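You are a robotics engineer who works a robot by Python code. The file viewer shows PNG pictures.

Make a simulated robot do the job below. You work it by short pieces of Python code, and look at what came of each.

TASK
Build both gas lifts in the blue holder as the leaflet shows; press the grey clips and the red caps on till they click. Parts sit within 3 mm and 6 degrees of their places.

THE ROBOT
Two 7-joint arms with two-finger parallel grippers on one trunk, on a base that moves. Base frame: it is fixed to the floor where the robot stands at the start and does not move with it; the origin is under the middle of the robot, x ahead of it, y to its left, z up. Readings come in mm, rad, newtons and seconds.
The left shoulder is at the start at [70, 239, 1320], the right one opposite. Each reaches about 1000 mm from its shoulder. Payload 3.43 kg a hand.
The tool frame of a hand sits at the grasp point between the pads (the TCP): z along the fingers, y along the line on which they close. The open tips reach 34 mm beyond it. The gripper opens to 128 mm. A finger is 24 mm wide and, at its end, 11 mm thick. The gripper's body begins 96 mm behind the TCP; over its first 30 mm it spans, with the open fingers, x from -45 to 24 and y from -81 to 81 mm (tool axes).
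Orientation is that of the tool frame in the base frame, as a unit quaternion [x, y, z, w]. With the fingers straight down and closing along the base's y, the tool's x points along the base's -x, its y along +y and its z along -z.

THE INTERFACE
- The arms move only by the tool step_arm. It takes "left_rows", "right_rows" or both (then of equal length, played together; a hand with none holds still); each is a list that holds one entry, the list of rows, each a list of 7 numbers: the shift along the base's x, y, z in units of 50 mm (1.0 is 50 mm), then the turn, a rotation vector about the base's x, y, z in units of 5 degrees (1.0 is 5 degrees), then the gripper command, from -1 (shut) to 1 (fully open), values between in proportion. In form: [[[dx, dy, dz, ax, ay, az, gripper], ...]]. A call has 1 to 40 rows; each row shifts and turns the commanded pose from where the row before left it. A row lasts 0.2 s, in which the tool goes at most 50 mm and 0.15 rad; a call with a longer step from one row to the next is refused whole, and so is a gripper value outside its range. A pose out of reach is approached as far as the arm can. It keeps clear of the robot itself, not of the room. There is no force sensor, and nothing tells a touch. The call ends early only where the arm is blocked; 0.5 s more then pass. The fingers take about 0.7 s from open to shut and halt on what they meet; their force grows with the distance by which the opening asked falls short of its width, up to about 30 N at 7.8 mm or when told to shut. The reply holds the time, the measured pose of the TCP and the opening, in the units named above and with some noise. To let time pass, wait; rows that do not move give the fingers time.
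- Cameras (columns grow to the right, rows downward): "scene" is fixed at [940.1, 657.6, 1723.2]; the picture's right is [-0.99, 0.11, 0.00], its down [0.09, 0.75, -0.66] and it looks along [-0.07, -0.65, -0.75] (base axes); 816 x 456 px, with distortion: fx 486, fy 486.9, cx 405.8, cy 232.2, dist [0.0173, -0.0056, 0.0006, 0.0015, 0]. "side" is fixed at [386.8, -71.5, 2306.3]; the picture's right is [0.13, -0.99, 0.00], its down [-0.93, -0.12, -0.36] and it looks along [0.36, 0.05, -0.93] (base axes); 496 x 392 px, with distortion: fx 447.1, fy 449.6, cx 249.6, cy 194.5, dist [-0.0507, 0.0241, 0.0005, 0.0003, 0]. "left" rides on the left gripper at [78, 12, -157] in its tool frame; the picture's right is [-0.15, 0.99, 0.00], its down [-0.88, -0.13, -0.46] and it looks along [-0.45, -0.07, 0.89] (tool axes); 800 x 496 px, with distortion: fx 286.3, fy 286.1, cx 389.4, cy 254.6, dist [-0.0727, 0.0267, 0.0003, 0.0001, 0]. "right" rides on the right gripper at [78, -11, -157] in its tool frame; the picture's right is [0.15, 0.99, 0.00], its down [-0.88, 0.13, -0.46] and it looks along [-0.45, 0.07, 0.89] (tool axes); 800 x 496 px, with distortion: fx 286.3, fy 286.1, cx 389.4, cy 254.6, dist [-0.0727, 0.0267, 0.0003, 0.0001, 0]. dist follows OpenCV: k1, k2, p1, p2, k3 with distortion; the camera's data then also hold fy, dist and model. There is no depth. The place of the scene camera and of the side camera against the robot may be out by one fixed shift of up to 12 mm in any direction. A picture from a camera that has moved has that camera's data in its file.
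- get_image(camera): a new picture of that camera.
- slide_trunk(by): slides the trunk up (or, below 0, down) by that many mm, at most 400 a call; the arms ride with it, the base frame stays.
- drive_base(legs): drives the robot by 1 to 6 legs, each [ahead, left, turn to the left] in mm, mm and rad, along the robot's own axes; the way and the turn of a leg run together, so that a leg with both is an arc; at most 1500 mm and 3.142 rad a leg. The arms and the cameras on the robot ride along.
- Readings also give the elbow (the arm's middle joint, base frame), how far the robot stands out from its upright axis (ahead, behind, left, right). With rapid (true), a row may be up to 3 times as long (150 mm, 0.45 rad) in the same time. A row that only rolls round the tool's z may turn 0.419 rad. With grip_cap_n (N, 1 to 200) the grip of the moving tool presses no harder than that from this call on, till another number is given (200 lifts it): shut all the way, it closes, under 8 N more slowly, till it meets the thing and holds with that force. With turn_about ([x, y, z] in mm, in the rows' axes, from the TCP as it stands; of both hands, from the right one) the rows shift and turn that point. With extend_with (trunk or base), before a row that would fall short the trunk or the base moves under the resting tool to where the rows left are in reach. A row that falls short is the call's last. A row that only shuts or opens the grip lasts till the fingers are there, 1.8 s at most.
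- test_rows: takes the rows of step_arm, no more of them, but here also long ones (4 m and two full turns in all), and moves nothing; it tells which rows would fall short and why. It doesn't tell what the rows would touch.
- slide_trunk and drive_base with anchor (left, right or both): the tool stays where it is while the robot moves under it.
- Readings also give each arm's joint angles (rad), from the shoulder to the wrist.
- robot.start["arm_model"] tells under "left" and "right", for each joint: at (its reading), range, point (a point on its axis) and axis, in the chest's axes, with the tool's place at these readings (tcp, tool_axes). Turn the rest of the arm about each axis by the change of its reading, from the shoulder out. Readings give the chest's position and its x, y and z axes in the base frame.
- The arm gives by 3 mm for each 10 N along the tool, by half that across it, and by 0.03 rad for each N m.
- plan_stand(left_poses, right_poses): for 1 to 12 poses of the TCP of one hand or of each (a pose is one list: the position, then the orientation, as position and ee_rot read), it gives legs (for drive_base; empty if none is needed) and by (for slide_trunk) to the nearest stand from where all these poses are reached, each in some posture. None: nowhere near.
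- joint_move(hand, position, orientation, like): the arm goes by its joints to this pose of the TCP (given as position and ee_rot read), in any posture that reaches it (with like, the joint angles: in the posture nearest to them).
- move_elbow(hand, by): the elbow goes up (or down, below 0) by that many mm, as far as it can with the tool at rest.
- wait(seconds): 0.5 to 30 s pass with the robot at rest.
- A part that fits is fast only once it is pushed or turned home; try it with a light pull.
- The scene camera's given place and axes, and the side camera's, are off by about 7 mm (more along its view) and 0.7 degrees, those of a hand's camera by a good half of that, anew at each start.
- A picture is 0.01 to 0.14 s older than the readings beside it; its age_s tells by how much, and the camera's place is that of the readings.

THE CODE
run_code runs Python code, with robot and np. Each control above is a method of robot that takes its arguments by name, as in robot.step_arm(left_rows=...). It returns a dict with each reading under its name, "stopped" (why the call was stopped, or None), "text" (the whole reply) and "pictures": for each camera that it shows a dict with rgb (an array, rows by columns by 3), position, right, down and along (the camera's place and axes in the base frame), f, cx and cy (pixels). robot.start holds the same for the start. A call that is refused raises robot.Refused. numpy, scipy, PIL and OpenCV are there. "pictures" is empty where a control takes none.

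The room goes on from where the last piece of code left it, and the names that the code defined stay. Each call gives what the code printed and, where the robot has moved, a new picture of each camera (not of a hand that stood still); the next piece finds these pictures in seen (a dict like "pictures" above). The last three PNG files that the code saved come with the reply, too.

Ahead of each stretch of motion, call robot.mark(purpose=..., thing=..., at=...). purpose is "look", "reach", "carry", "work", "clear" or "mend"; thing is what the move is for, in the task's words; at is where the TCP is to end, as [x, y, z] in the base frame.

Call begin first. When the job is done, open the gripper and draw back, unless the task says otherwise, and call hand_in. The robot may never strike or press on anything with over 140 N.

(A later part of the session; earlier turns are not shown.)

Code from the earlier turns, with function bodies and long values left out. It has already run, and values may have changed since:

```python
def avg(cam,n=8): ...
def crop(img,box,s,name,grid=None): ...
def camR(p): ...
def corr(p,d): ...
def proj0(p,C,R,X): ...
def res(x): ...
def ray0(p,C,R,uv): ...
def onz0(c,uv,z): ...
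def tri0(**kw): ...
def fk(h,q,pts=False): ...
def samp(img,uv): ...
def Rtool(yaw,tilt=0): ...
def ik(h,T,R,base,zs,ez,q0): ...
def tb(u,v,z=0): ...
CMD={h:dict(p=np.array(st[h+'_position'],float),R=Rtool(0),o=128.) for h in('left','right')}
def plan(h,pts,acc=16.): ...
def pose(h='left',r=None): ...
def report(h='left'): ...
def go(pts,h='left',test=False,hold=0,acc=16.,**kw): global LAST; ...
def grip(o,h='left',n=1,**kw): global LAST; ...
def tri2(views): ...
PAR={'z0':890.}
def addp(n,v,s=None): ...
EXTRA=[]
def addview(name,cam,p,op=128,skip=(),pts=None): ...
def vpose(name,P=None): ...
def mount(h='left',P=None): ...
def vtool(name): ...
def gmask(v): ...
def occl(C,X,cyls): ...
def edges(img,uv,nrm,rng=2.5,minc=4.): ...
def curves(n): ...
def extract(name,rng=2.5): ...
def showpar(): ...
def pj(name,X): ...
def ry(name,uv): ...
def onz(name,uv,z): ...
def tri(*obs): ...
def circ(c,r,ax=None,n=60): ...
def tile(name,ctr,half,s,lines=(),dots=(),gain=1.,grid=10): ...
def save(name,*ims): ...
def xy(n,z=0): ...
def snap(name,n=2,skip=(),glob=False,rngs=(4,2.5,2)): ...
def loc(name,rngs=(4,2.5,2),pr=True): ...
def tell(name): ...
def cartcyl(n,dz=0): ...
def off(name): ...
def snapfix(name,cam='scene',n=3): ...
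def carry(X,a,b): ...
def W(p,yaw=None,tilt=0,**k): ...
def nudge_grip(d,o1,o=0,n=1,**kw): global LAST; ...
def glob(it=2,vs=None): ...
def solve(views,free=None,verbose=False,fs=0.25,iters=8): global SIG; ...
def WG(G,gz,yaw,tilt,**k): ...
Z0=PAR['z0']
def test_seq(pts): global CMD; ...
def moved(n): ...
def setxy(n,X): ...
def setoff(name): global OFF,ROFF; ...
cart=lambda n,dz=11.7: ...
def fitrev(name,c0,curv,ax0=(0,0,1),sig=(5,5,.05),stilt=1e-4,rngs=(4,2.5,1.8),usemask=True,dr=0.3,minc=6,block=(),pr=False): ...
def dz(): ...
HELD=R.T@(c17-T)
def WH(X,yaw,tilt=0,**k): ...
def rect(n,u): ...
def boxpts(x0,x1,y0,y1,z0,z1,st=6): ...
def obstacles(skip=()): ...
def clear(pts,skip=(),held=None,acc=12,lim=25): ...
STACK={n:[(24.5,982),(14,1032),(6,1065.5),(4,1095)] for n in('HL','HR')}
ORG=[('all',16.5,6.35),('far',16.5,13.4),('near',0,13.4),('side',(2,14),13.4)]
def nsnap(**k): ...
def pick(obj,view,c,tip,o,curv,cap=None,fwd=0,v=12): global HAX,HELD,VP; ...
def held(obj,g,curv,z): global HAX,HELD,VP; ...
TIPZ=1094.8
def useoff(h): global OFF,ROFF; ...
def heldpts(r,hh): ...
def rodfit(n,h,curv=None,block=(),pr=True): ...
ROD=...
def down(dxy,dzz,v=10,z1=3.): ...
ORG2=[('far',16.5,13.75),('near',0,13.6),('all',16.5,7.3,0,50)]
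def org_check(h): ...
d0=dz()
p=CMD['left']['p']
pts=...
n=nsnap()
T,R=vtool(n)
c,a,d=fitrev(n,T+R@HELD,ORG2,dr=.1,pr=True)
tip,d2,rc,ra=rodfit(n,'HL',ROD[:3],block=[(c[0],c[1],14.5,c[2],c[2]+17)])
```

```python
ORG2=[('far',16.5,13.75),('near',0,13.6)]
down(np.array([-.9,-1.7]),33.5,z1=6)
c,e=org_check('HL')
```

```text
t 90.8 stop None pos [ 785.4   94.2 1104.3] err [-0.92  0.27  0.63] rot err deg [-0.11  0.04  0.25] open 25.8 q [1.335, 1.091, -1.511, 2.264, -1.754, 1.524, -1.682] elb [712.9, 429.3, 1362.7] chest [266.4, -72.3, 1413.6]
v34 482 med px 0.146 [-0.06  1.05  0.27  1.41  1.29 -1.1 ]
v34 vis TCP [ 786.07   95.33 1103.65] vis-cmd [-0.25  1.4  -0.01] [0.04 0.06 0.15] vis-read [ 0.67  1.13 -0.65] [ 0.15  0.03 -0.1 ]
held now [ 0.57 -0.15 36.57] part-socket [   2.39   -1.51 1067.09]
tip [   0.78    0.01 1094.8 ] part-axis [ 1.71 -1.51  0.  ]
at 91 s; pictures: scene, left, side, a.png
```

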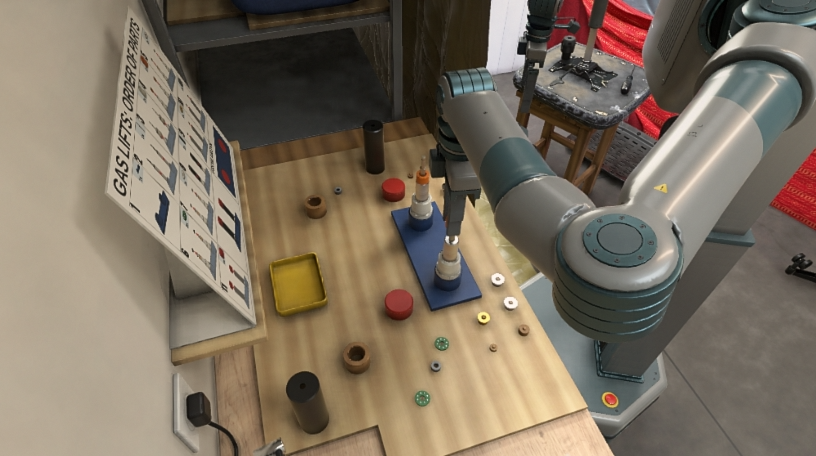

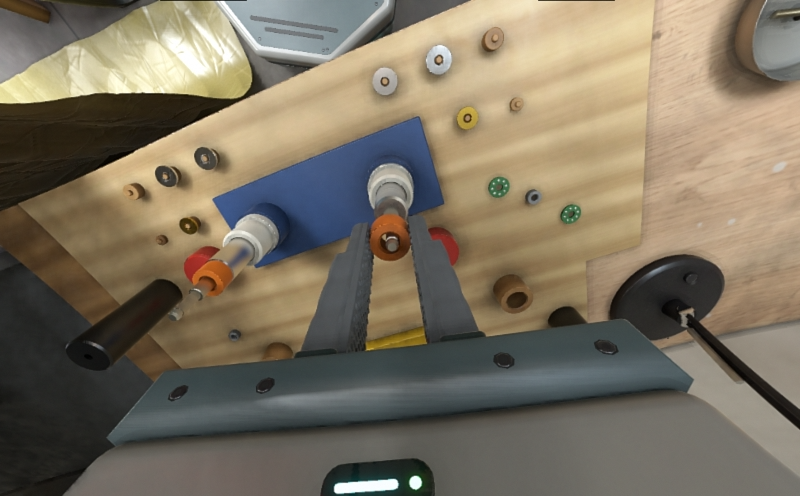

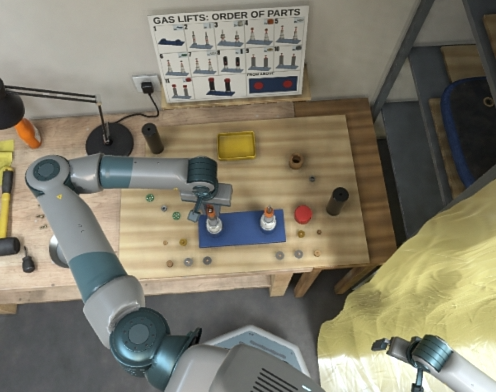

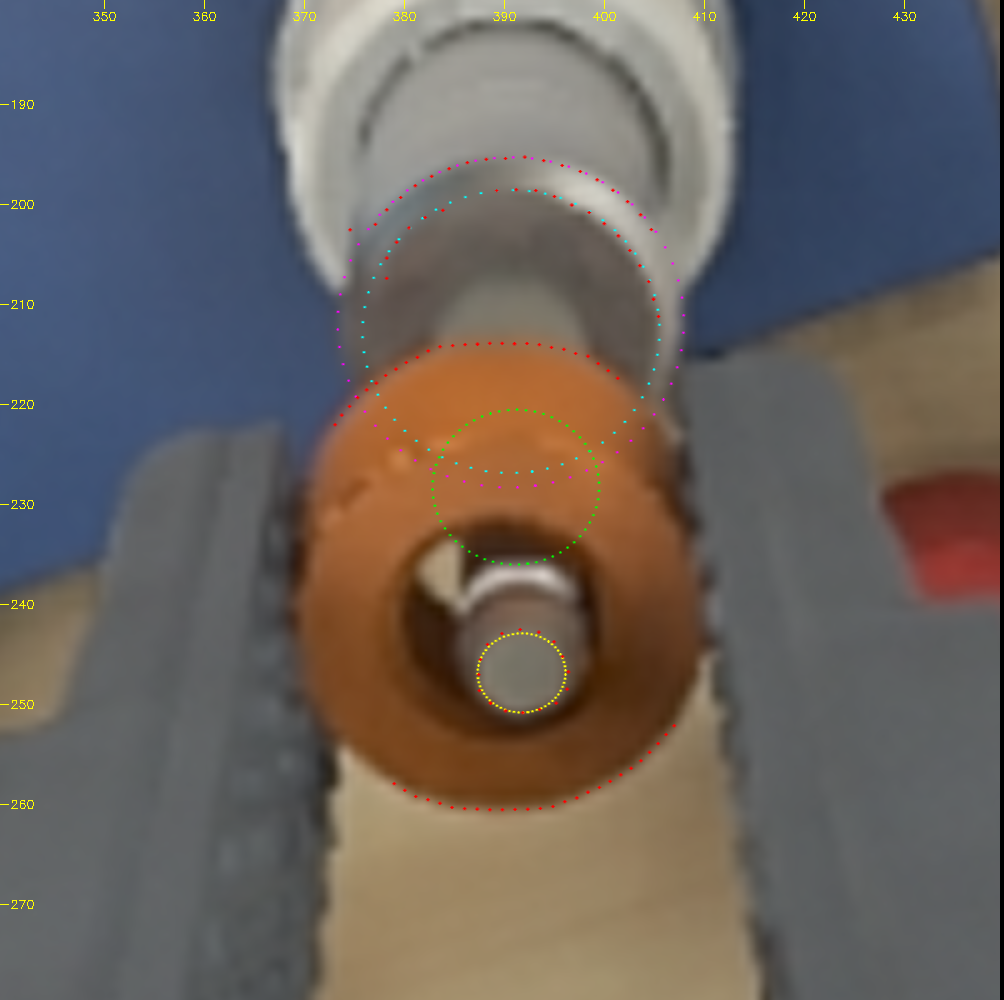

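```python
p=CMD['left']['p']; go([dict(p=p+[-1.4,1.3,-.5],v=2)],acc=5)
c,e=org_check('HL')
```

```text
t 91.7 stop None pos [ 784.7   96.2 1103.3] err [-0.22  0.97  0.13] rot err deg [-0.11  0.04  0.25] open 25.8 q [1.332, 1.098, -1.511, 2.269, -1.756, 1.522, -1.684] elb [710.8, 428.6, 1362.4] chest [266.4, -72.3, 1413.6]
v35 472 med px 0.140 [ 0.42  1.57 -0.03  0.91 -1.16 -1.03]
v35 vis TCP [ 784.6    97.55 1102.78] vis-cmd [-0.32  2.31 -0.39] [0.01 0.05 0.17] vis-read [-0.1   1.35 -0.52] [ 0.13  0.01 -0.08]
held now [ 0.62 -0.1  36.56] part-socket [   0.89    0.74 1066.21]
tip [   0.71   -0.1  1094.8 ] part-axis [0.28 0.83 0.  ]
at 92 s; pictures: scene, side, a.png
```

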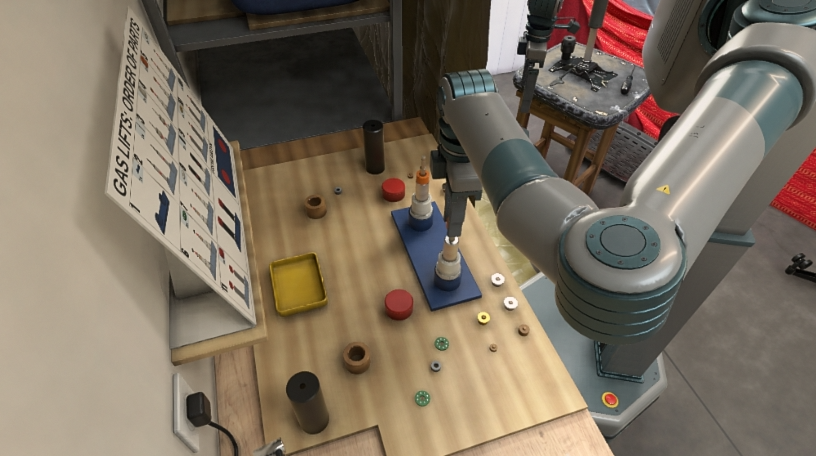

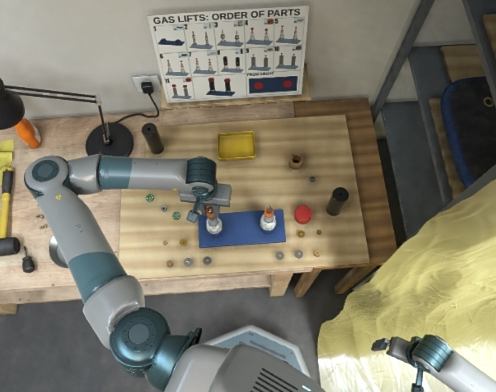

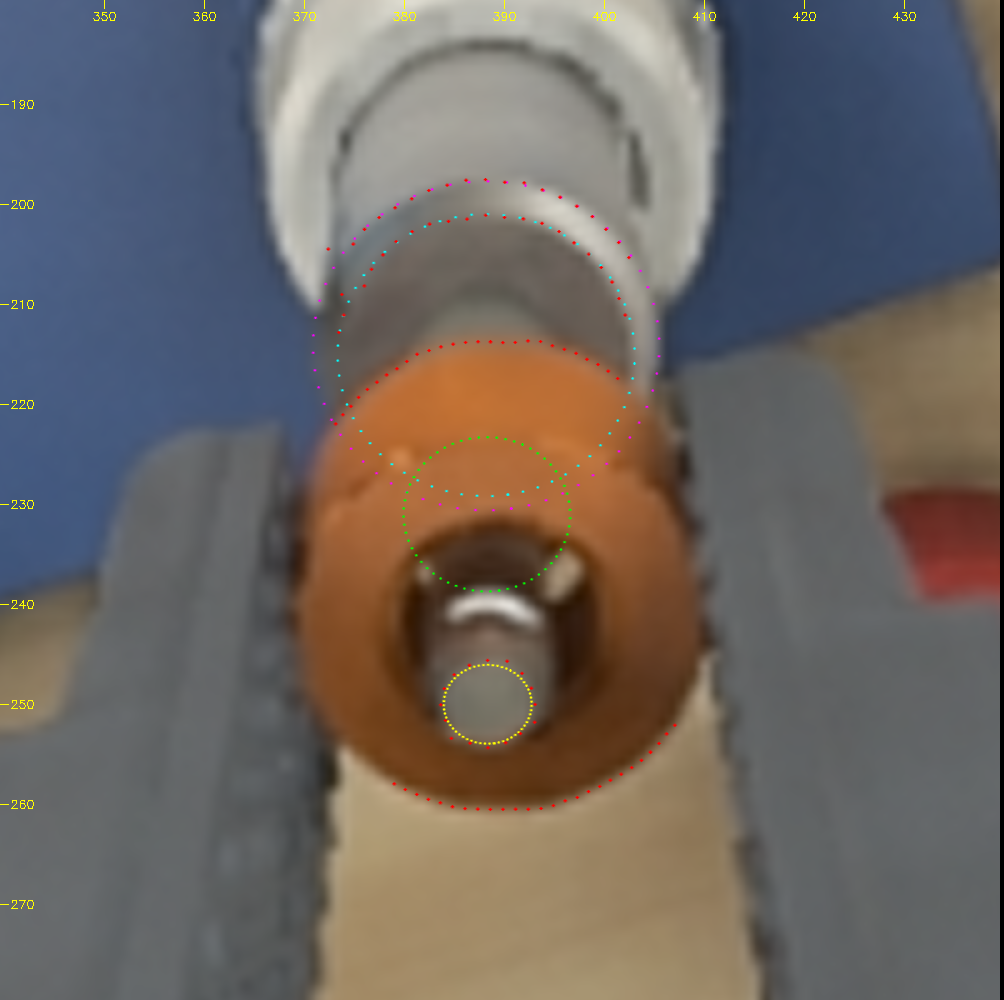

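```python
p=CMD['left']['p']; go([dict(p=p+[-.2,-.4,-.4],v=2,r=.1),dict(p=p+[-.25,-.4,-5],v=2.5)],acc=5)
c,e=org_check('HL')
if c[2]<1062.8:
    down(np.zeros(2),c[2]-1032.3,v=10)
```

```text
t 92.5 stop None pos [ 785.1   96.3 1101.4] err [0.43 1.47 3.23] rot err deg [-0.11  0.04  0.25] open 25.8 q [1.326, 1.096, -1.513, 2.267, -1.763, 1.518, -1.682] elb [714.3, 425.1, 1360.4] chest [266.3, -72.3, 1413.7]
v36 479 med px 0.147 [-0.22  0.32 -0.03  0.89 -1.72 -1.11]
v36 vis TCP [ 784.22   96.63 1100.17] vis-cmd [-0.45  1.8   2.  ] [0.01 0.08 0.15] vis-read [-0.88  0.33 -1.23] [ 0.12  0.04 -0.1 ]
held now [ 0.64 -0.09 36.56] part-socket [   0.46   -0.17 1063.6 ]
tip [   0.89   -0.16 1094.8 ] part-axis [-0.3  -0.03  0.  ]
at 92 s; pictures: scene, side, a.png
```

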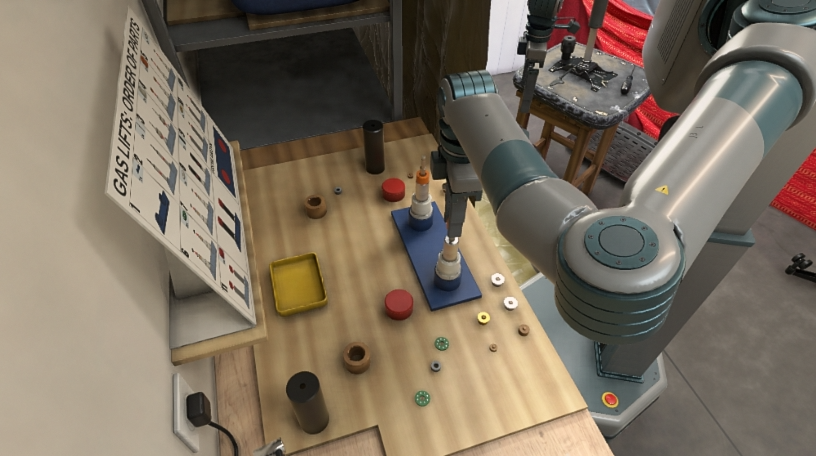

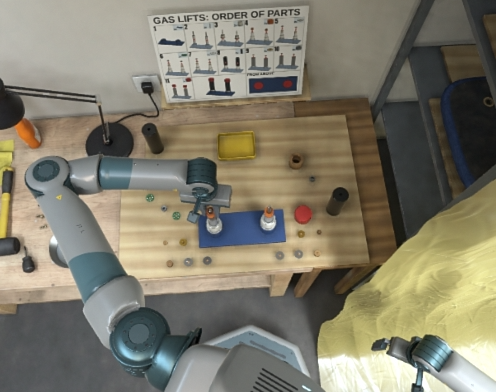

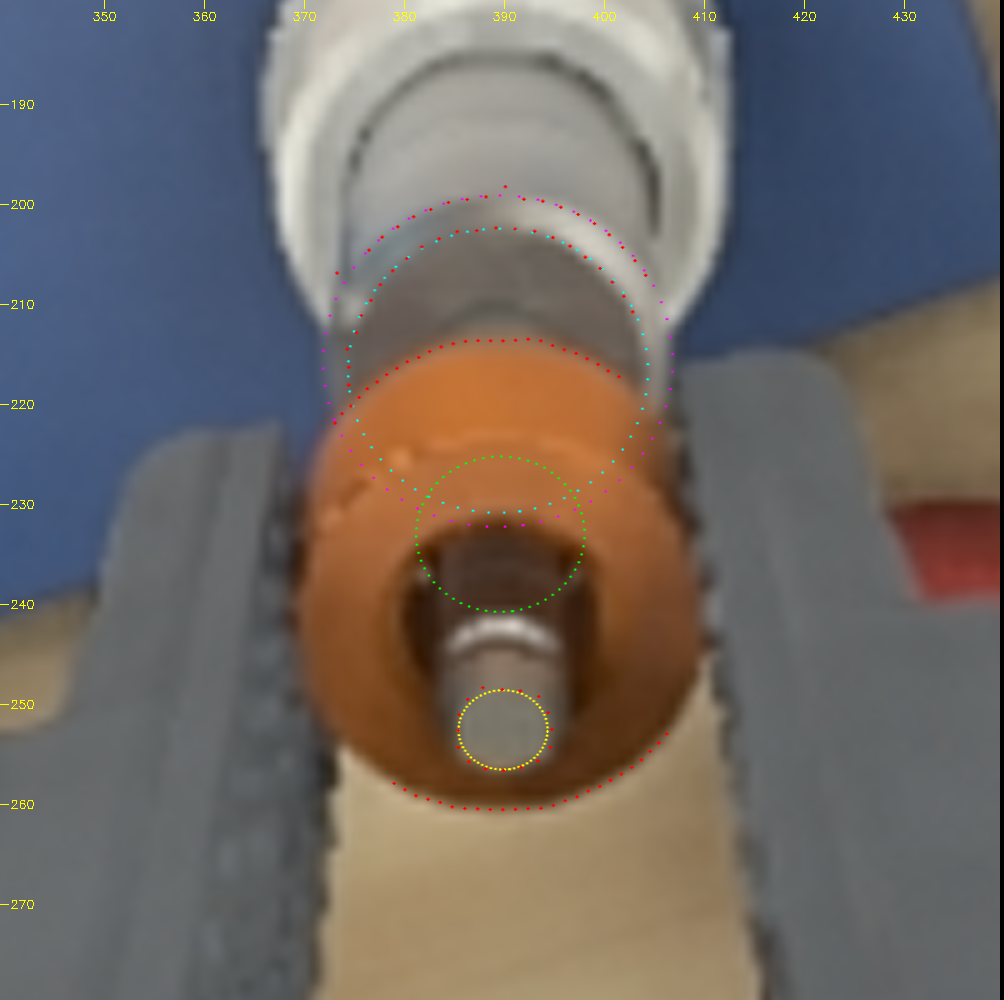

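```python
p=CMD['left']['p']; go([dict(p=p+[.2,0,-4],v=2.5)],acc=5)
c,e=org_check('HL')
if c[2]<1061.3:
    down(np.zeros(2),c[2]-1032.3,v=10)
```

```text
t 93.2 stop None pos [ 783.3   96.3 1093.1] err [-1.57  1.47 -1.07] rot err deg [-0.11  0.04  0.25] open 25.8 q [1.314, 1.094, -1.518, 2.265, -1.778, 1.51, -1.681] elb [712.1, 426.5, 1359.0] chest [266.3, -72.3, 1413.6]
v37 467 med px 0.155 [ 0.32  0.81  0.8   0.59  0.21 -0.56]
v37 vis TCP [ 783.43   96.66 1093.52] vis-cmd [-1.44  1.83 -0.65] [0.01 0.11 0.16] vis-read [0.13 0.36 0.42] [ 0.13  0.07 -0.09]
held now [ 0.6  -0.11 36.56] part-socket [  -0.31   -0.16 1056.95]
tip [  -0.23   -0.03 1094.8 ] part-axis [-0.13 -0.12  0.  ]
t 94.8 stop None pos [ 784.2   95.7 1070.4] err [-0.67  0.87  0.89] rot err deg [-0.11  0.04  0.25] open 25.8 q [1.269, 1.086, -1.536, 2.244, -1.831, 1.477, -1.686] elb [711.7, 426.5, 1346.1] chest [266.4, -72.3, 1413.6]
at 95 s; pictures: scene, left, side, a.png
```

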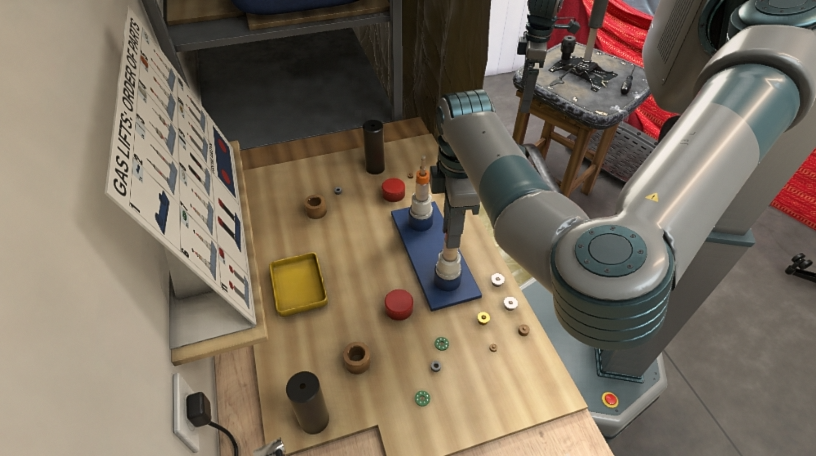

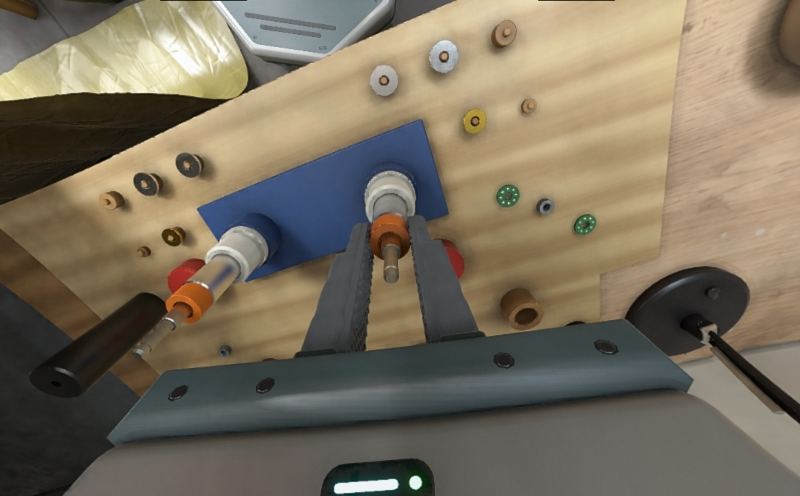

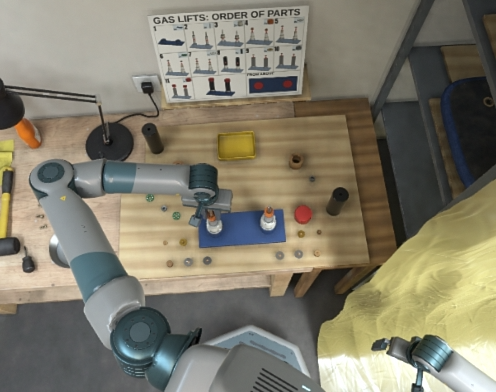

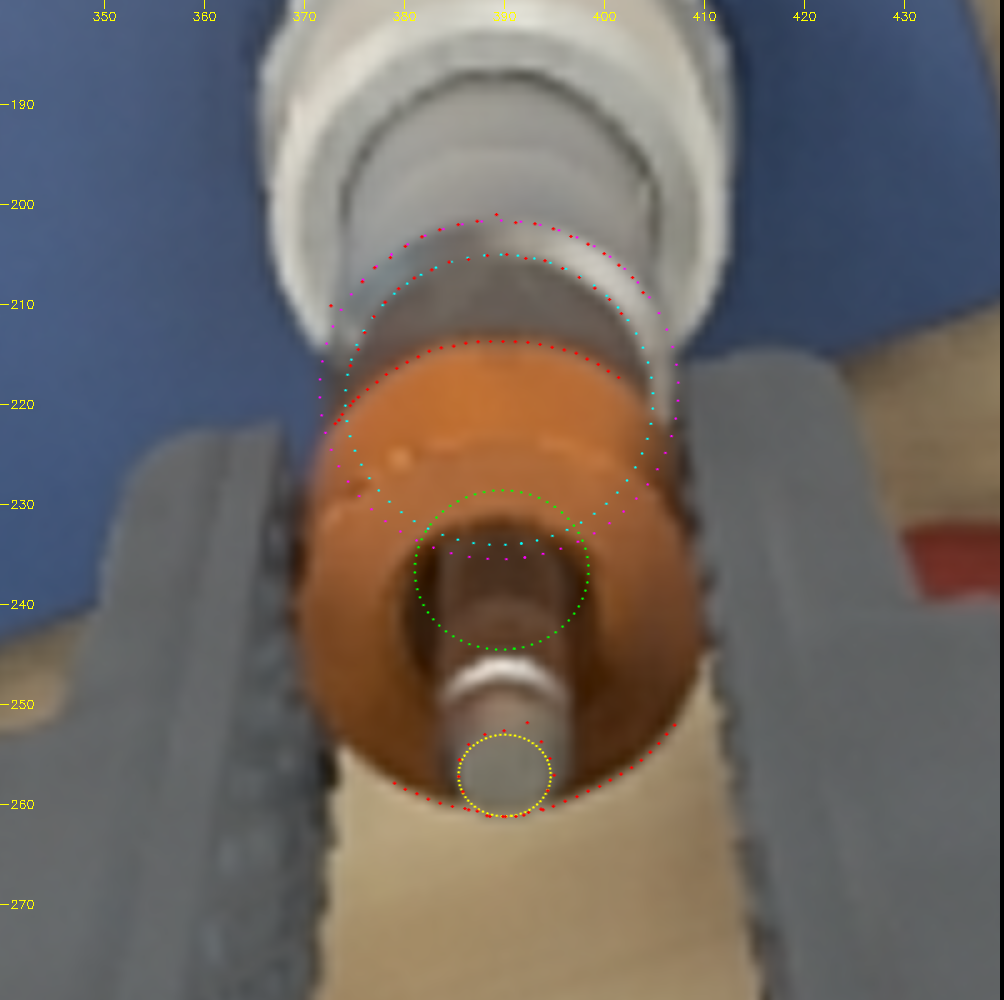

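```python
robot.mark(purpose='clear',thing='orange bumper on the left rod',at=[720,97,1065])
grip(46); STACK['HL']=list(STACK['HR'])
robot.mark(purpose='reach',thing='first steel washer for the left lift',at=[679,107,933])
p=CMD['left']['p']; OFF=np.array([-1.8,1.8,0.])
pts=[dict(p=p+[-70,0,0],v=28,r=32),W(xy('sL1',1000),0,r=20,v=30),W(xy('sL1',962),v=16)]
clear(pts); go(pts,test=True,acc=12); go(pts,acc=12)
EXTRA[:]=[(PAR[k+'_x'],PAR[k+'_y'],r,900,z) for k in('HL','HR') for r,z in((26,983),(17,1050),(8,1097))]
n=nsnap()
STL=[('far',2.5,13.2),('near',0,13.2)]
c,a,d=fitrev(n,xy('sL1',901.4),STL,pr=True); T,R=vtool(n); print(c-T)
ws=lambda k:[circ(xy(k,z),r) for z,r in((901.4,13.2),(903.9,13.2),(903.9,4.5))]
save('a.png',tile(n,(390,215),(30,30),16,dots=d),tile('v14',xy('sL1',903),(30,30),16))
save('b.png',tile('v19',xy('sR1',903),(32,32),14,ws('sR1')),tile('v23',xy('bR',903),(36,36),12,[circ(xy('bR',z),r) for z,r in((901.4,12),(903.4,12),(903.4,4.5))]))
```

```text
t 95.3 stop None pos [ 784.2   95.3 1070.5] err [-0.67  0.47  0.99] rot err deg [0.   0.15 0.25] open 45.6 q [1.269, 1.084, -1.536, 2.244, -1.829, 1.478, -1.686] elb [711.9, 426.5, 1347.0] chest [266.3, -72.3, 1413.6]
10 rows; clearances {('fing', 'HL1'): (8.9, 0), ('fing', 'HL2'): (16.9, 0), ('fing', 'HL3'): (18.9, 0), ('fing', 'sL1'): (20.6, 10), ('fing', 'sL2'): (21.5, 10)}
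10 every row is in reach
t 97.8 stop None pos [678.8 106.7 961.5] err [-2.42  1.73 -0.5 ] rot err deg [0.   0.15 0.25] open 45.6 q [1.033, 1.087, -1.714, 2.393, -2.21, 1.356, -1.459] elb [687.0, 432.6, 1290.4] chest [265.5, -71.5, 1411.1]
v38 215 med px 0.163 [-1.5   1.49  0.97  0.03 -0.39 -1.9 ]
v38 vis TCP [678.77 107.01 961.38] vis-cmd [-2.45  2.05 -0.62] [0.   0.17 0.22] vis-read [-0.03  0.31 -0.12] [-0.    0.02 -0.03]
v38 c [679.53 106.72 901.4 ] sd [0.18 0.1  0.05] tilt deg [ 0. -0.] dr [-0.16 -0.33] med 0.14 [48, 39]
[  0.76  -0.29 -59.98]
at 98 s; pictures: scene, left, side, a.png, b.png
```

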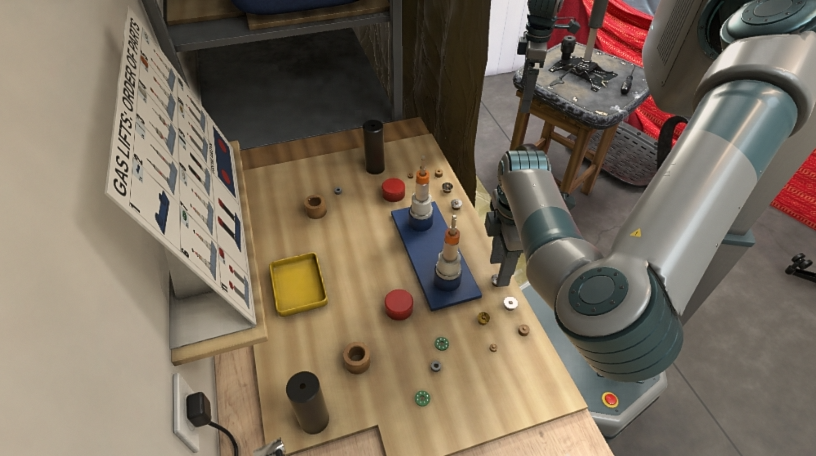

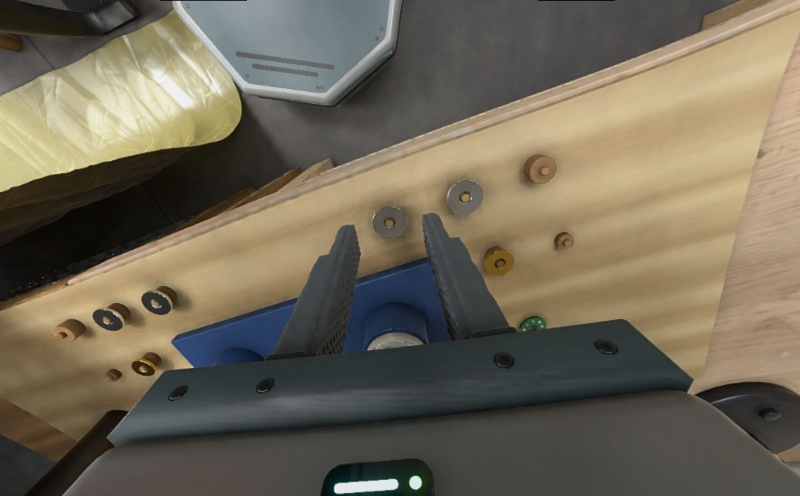

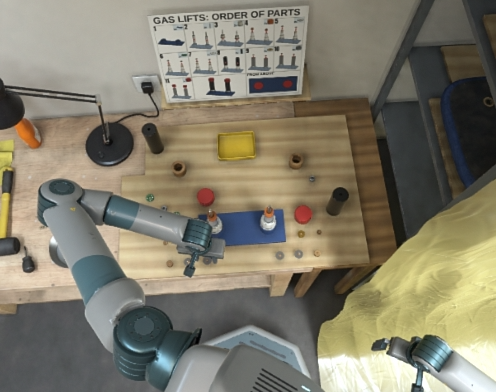

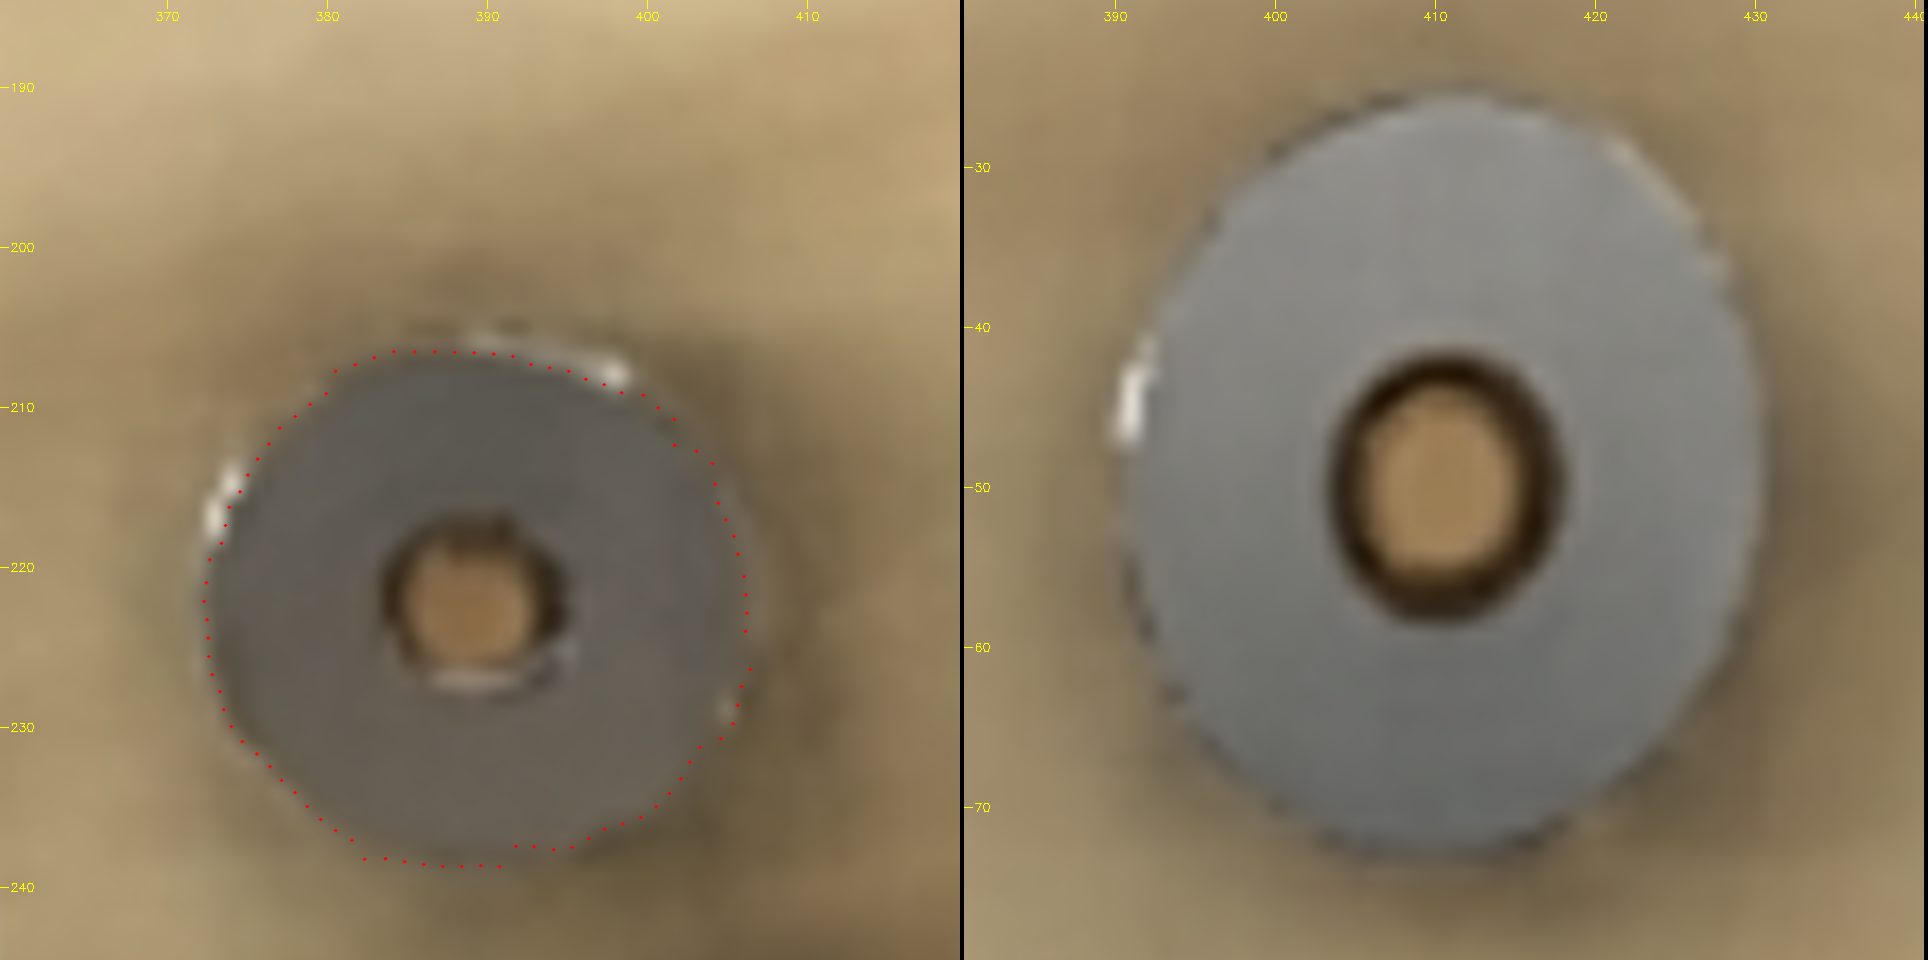

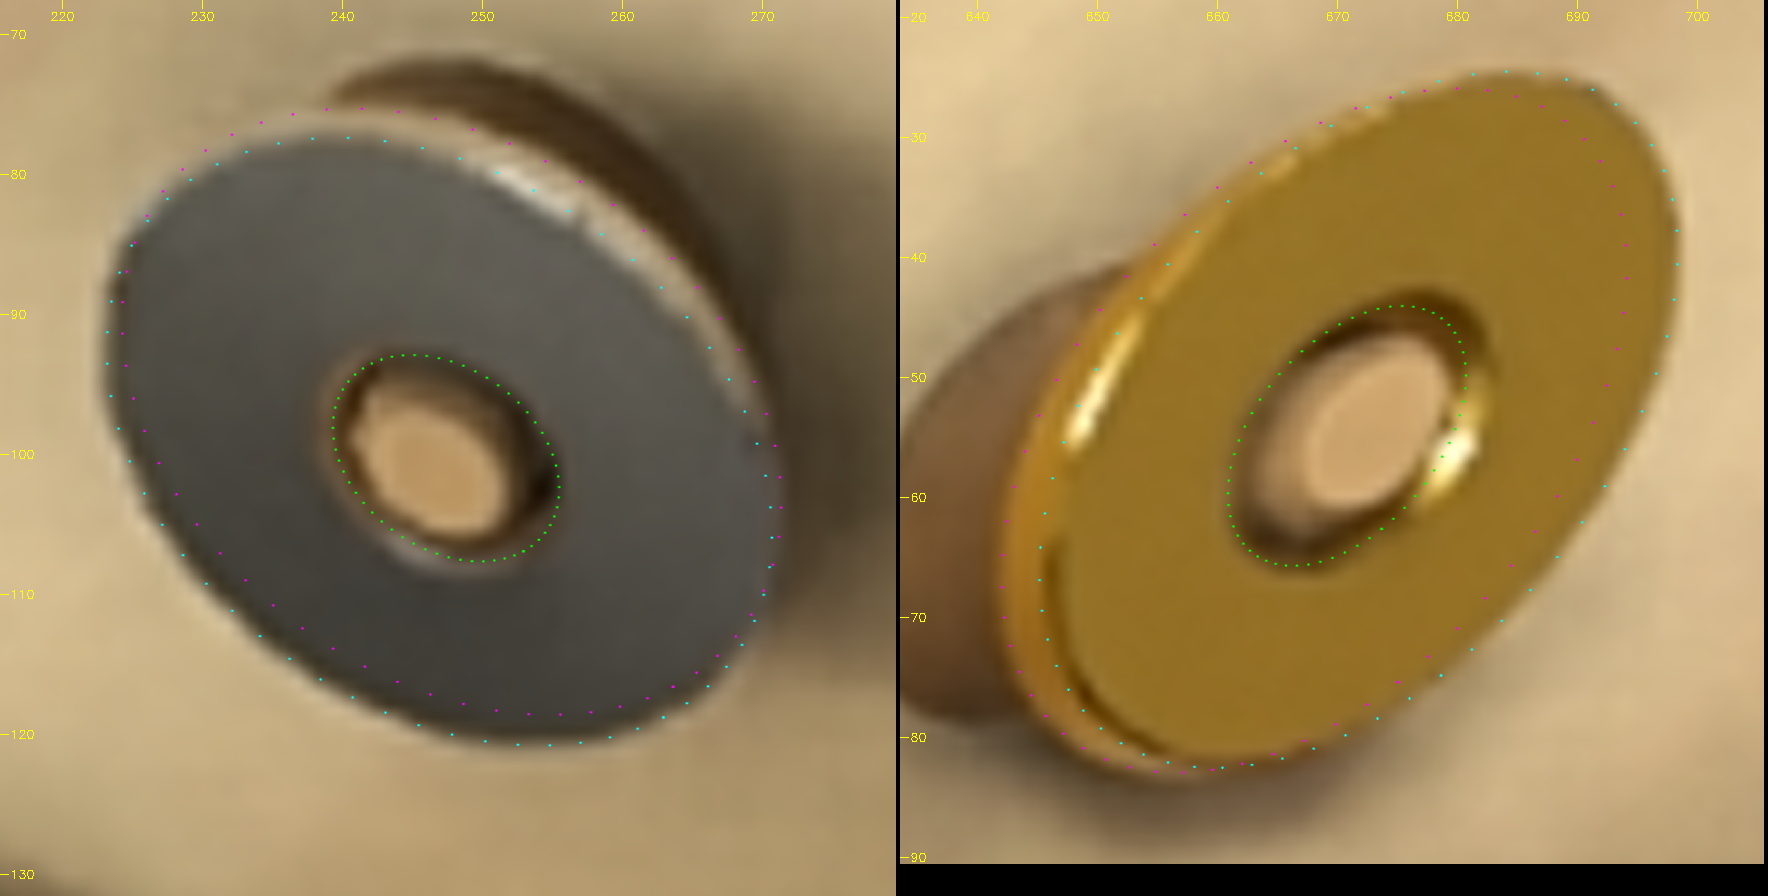

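```python
STL=[('all',2.5,13.05)]
c,a,d=fitrev(n,xy('sL1',901.4),STL,pr=True)
pick('sL1',n,c,-3,38,STL)
```

```text
v38 c [679.25 106.79 901.4 ] sd [0.1  0.09 0.05] tilt deg [-0. -0.] dr [0.07] med 0.15 [87]
t 99.2 stop None pos [680.7 105.7 935.2] err [-1.    0.96  2.18] rot err deg [0.   0.26 0.25] open 38.1 q [0.986, 1.065, -1.728, 2.337, -2.26, 1.318, -1.466] elb [683.6, 426.6, 1275.6] chest [265.6, -71.7, 1411.1]
v39 226 med px 0.247 [-0.04  0.93  1.    1.09 -0.86 -1.37]
v39 vis TCP [679.83 105.64 934.  ] vis-cmd [-1.88  0.9   0.98] [0.08 0.16 0.21] vis-read [-0.87 -0.06 -1.2 ] [ 0.08 -0.1  -0.04]
part in tool before closing [ 0.76  0.89 32.6 ]
t 100.1 stop None pos [680.  106.2 933.9] err [-1.7   1.46  0.88] rot err deg [0.   0.26 0.25] open 25.4 q [0.984, 1.065, -1.728, 2.337, -2.26, 1.316, -1.468] elb [683.6, 426.6, 1275.6] chest [265.5, -71.7, 1411.1]
v40 195 med px 0.165 [-0.71 -0.24  0.4   1.38 -1.03 -1.24]
v40 vis TCP [679.95 106.43 933.32] vis-cmd [-1.76  1.69  0.3 ] [0.04 0.23 0.18] vis-read [-0.05  0.23 -0.58] [ 0.04 -0.04 -0.07]
v40 c [679.46 106.3  901.4 ] sd [0.09 0.18 0.05] tilt deg [-0.  0.] dr [0.23] med 0.21 [53]
HELD [ 0.44 -0.15 31.92]
at 100 s; pictures: scene, left, side, a.png
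```

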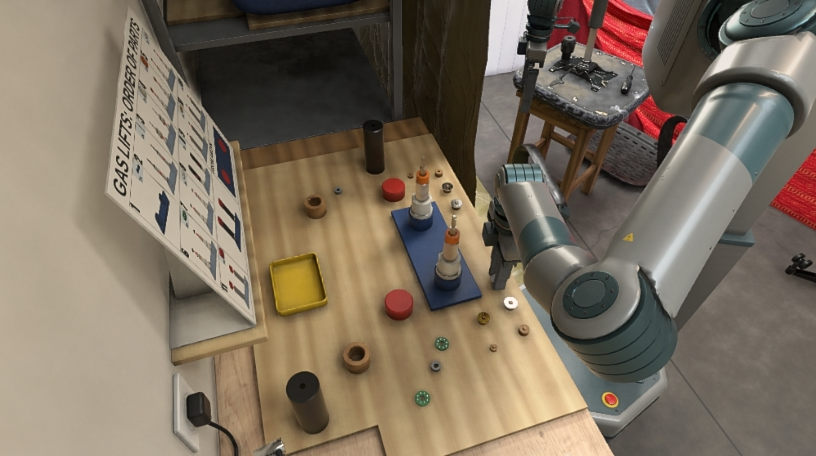

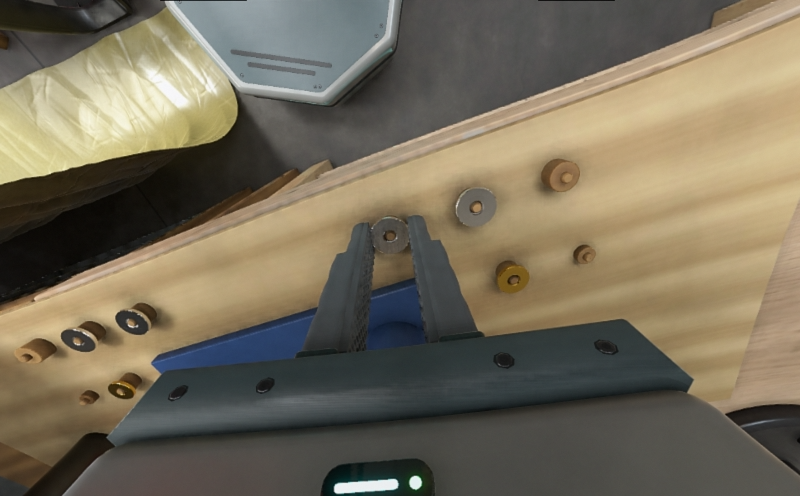

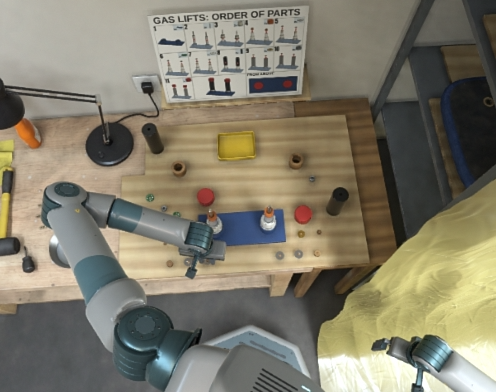

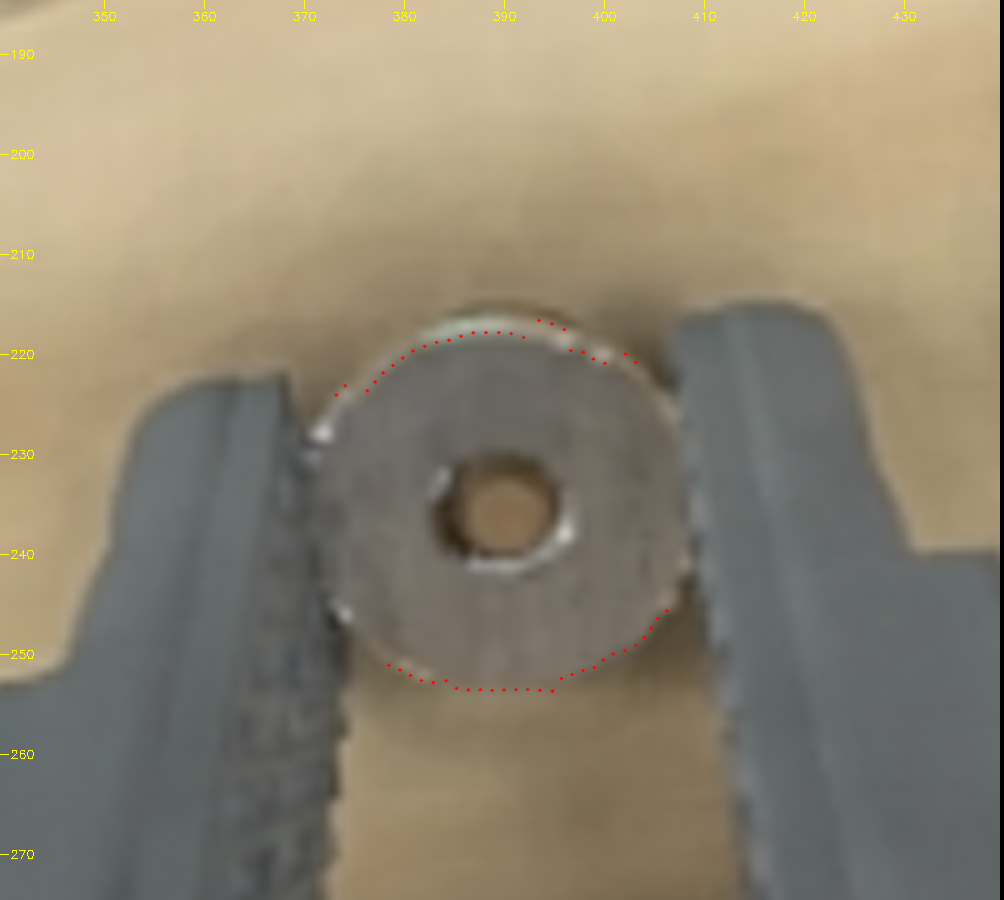

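```python
TIP={'HL':xy('HL',TIPZ)+[.5,-.1,0],'HR':xy('HR',TIPZ)+[0,1.2,0]}
OFFS={'HR':np.array([-2.0,2.4,0.]),'HL':np.array([-1.0,2.1,0.3])}
ROFFS={'HR':np.array([.14,.15,-.1]),'HL':np.array([.02,.1,.17])}
def hover_check(h,curv,name='b.png'):
    n=nsnap(); T,R=vtool(n); c,a,d=fitrev(n,T+R@HELD,curv,dr=.15,rngs=(2.5,2,1.5)); print('held now',R.T@(c-T),'part-socket',c-xy(h))
    print('part-oldtip',c-TIP[h])
    save(name,tile(n,(390,222),(36,42),13,[circ(TIP[h],2.7,n=24),circ(TIP[h]-[0,0,30],5.9,n=30),circ(TIP[h]-[0,0,46.6],13.5),circ(c,4.5,n=24)],dots=d,gain=1.2),tile(n,(390,230),(16,18),28,gain=1.2,grid=5))
    return n,c
robot.mark(purpose='carry',thing='first steel washer onto the left rod',at=[784,97,1099])
p=CMD['left']['p']; useoff('HL'); t=TIP['HL']
pts=[dict(p=p+[0,0,70],v=24,r=35),WH(t+[-48,5,30],0,v=36,r=22),WH(t+[-3,0,28],0,v=22,r=12),WH(t+[0,0,4],0,v=12)]
clear(pts,held=heldpts(13.5,2.5)); go(pts,test=True,acc=12); go(pts,acc=12)
n,c=hover_check('HL',STL)
```

```text
14 rows; clearances {('fing', 'sL2'): (21.9, 0), ('fing', 'HL3'): (8.8, 14), ('held', 'HL3'): (9.8, 14)}
14 every row is in reach
t 103.5 stop None pos [ 782.1   96.9 1129.8] err [-3.01  2.23 -0.62] rot err deg [0.02 0.21 0.17] open 25.4 q [1.384, 1.103, -1.491, 2.288, -1.691, 1.562, -1.674] elb [710.0, 428.1, 1374.7] chest [265.9, -72.0, 1413.3]
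v41 444 med px 0.152 [-0.97  1.1   1.35  0.41  1.02 -1.04]
v41 vis TCP [ 781.57   97.71 1129.91] vis-cmd [-3.54  3.05 -0.51] [0.11 0.15 0.07] vis-read [-0.53  0.81  0.11] [ 0.09 -0.06 -0.1 ]
held now [ 0.38 -0.12 31.92] part-socket [  -2.01    0.94 1097.99]
part-oldtip [-2.51  1.04  3.19]
at 103 s; pictures: scene, left, side, b.png
```

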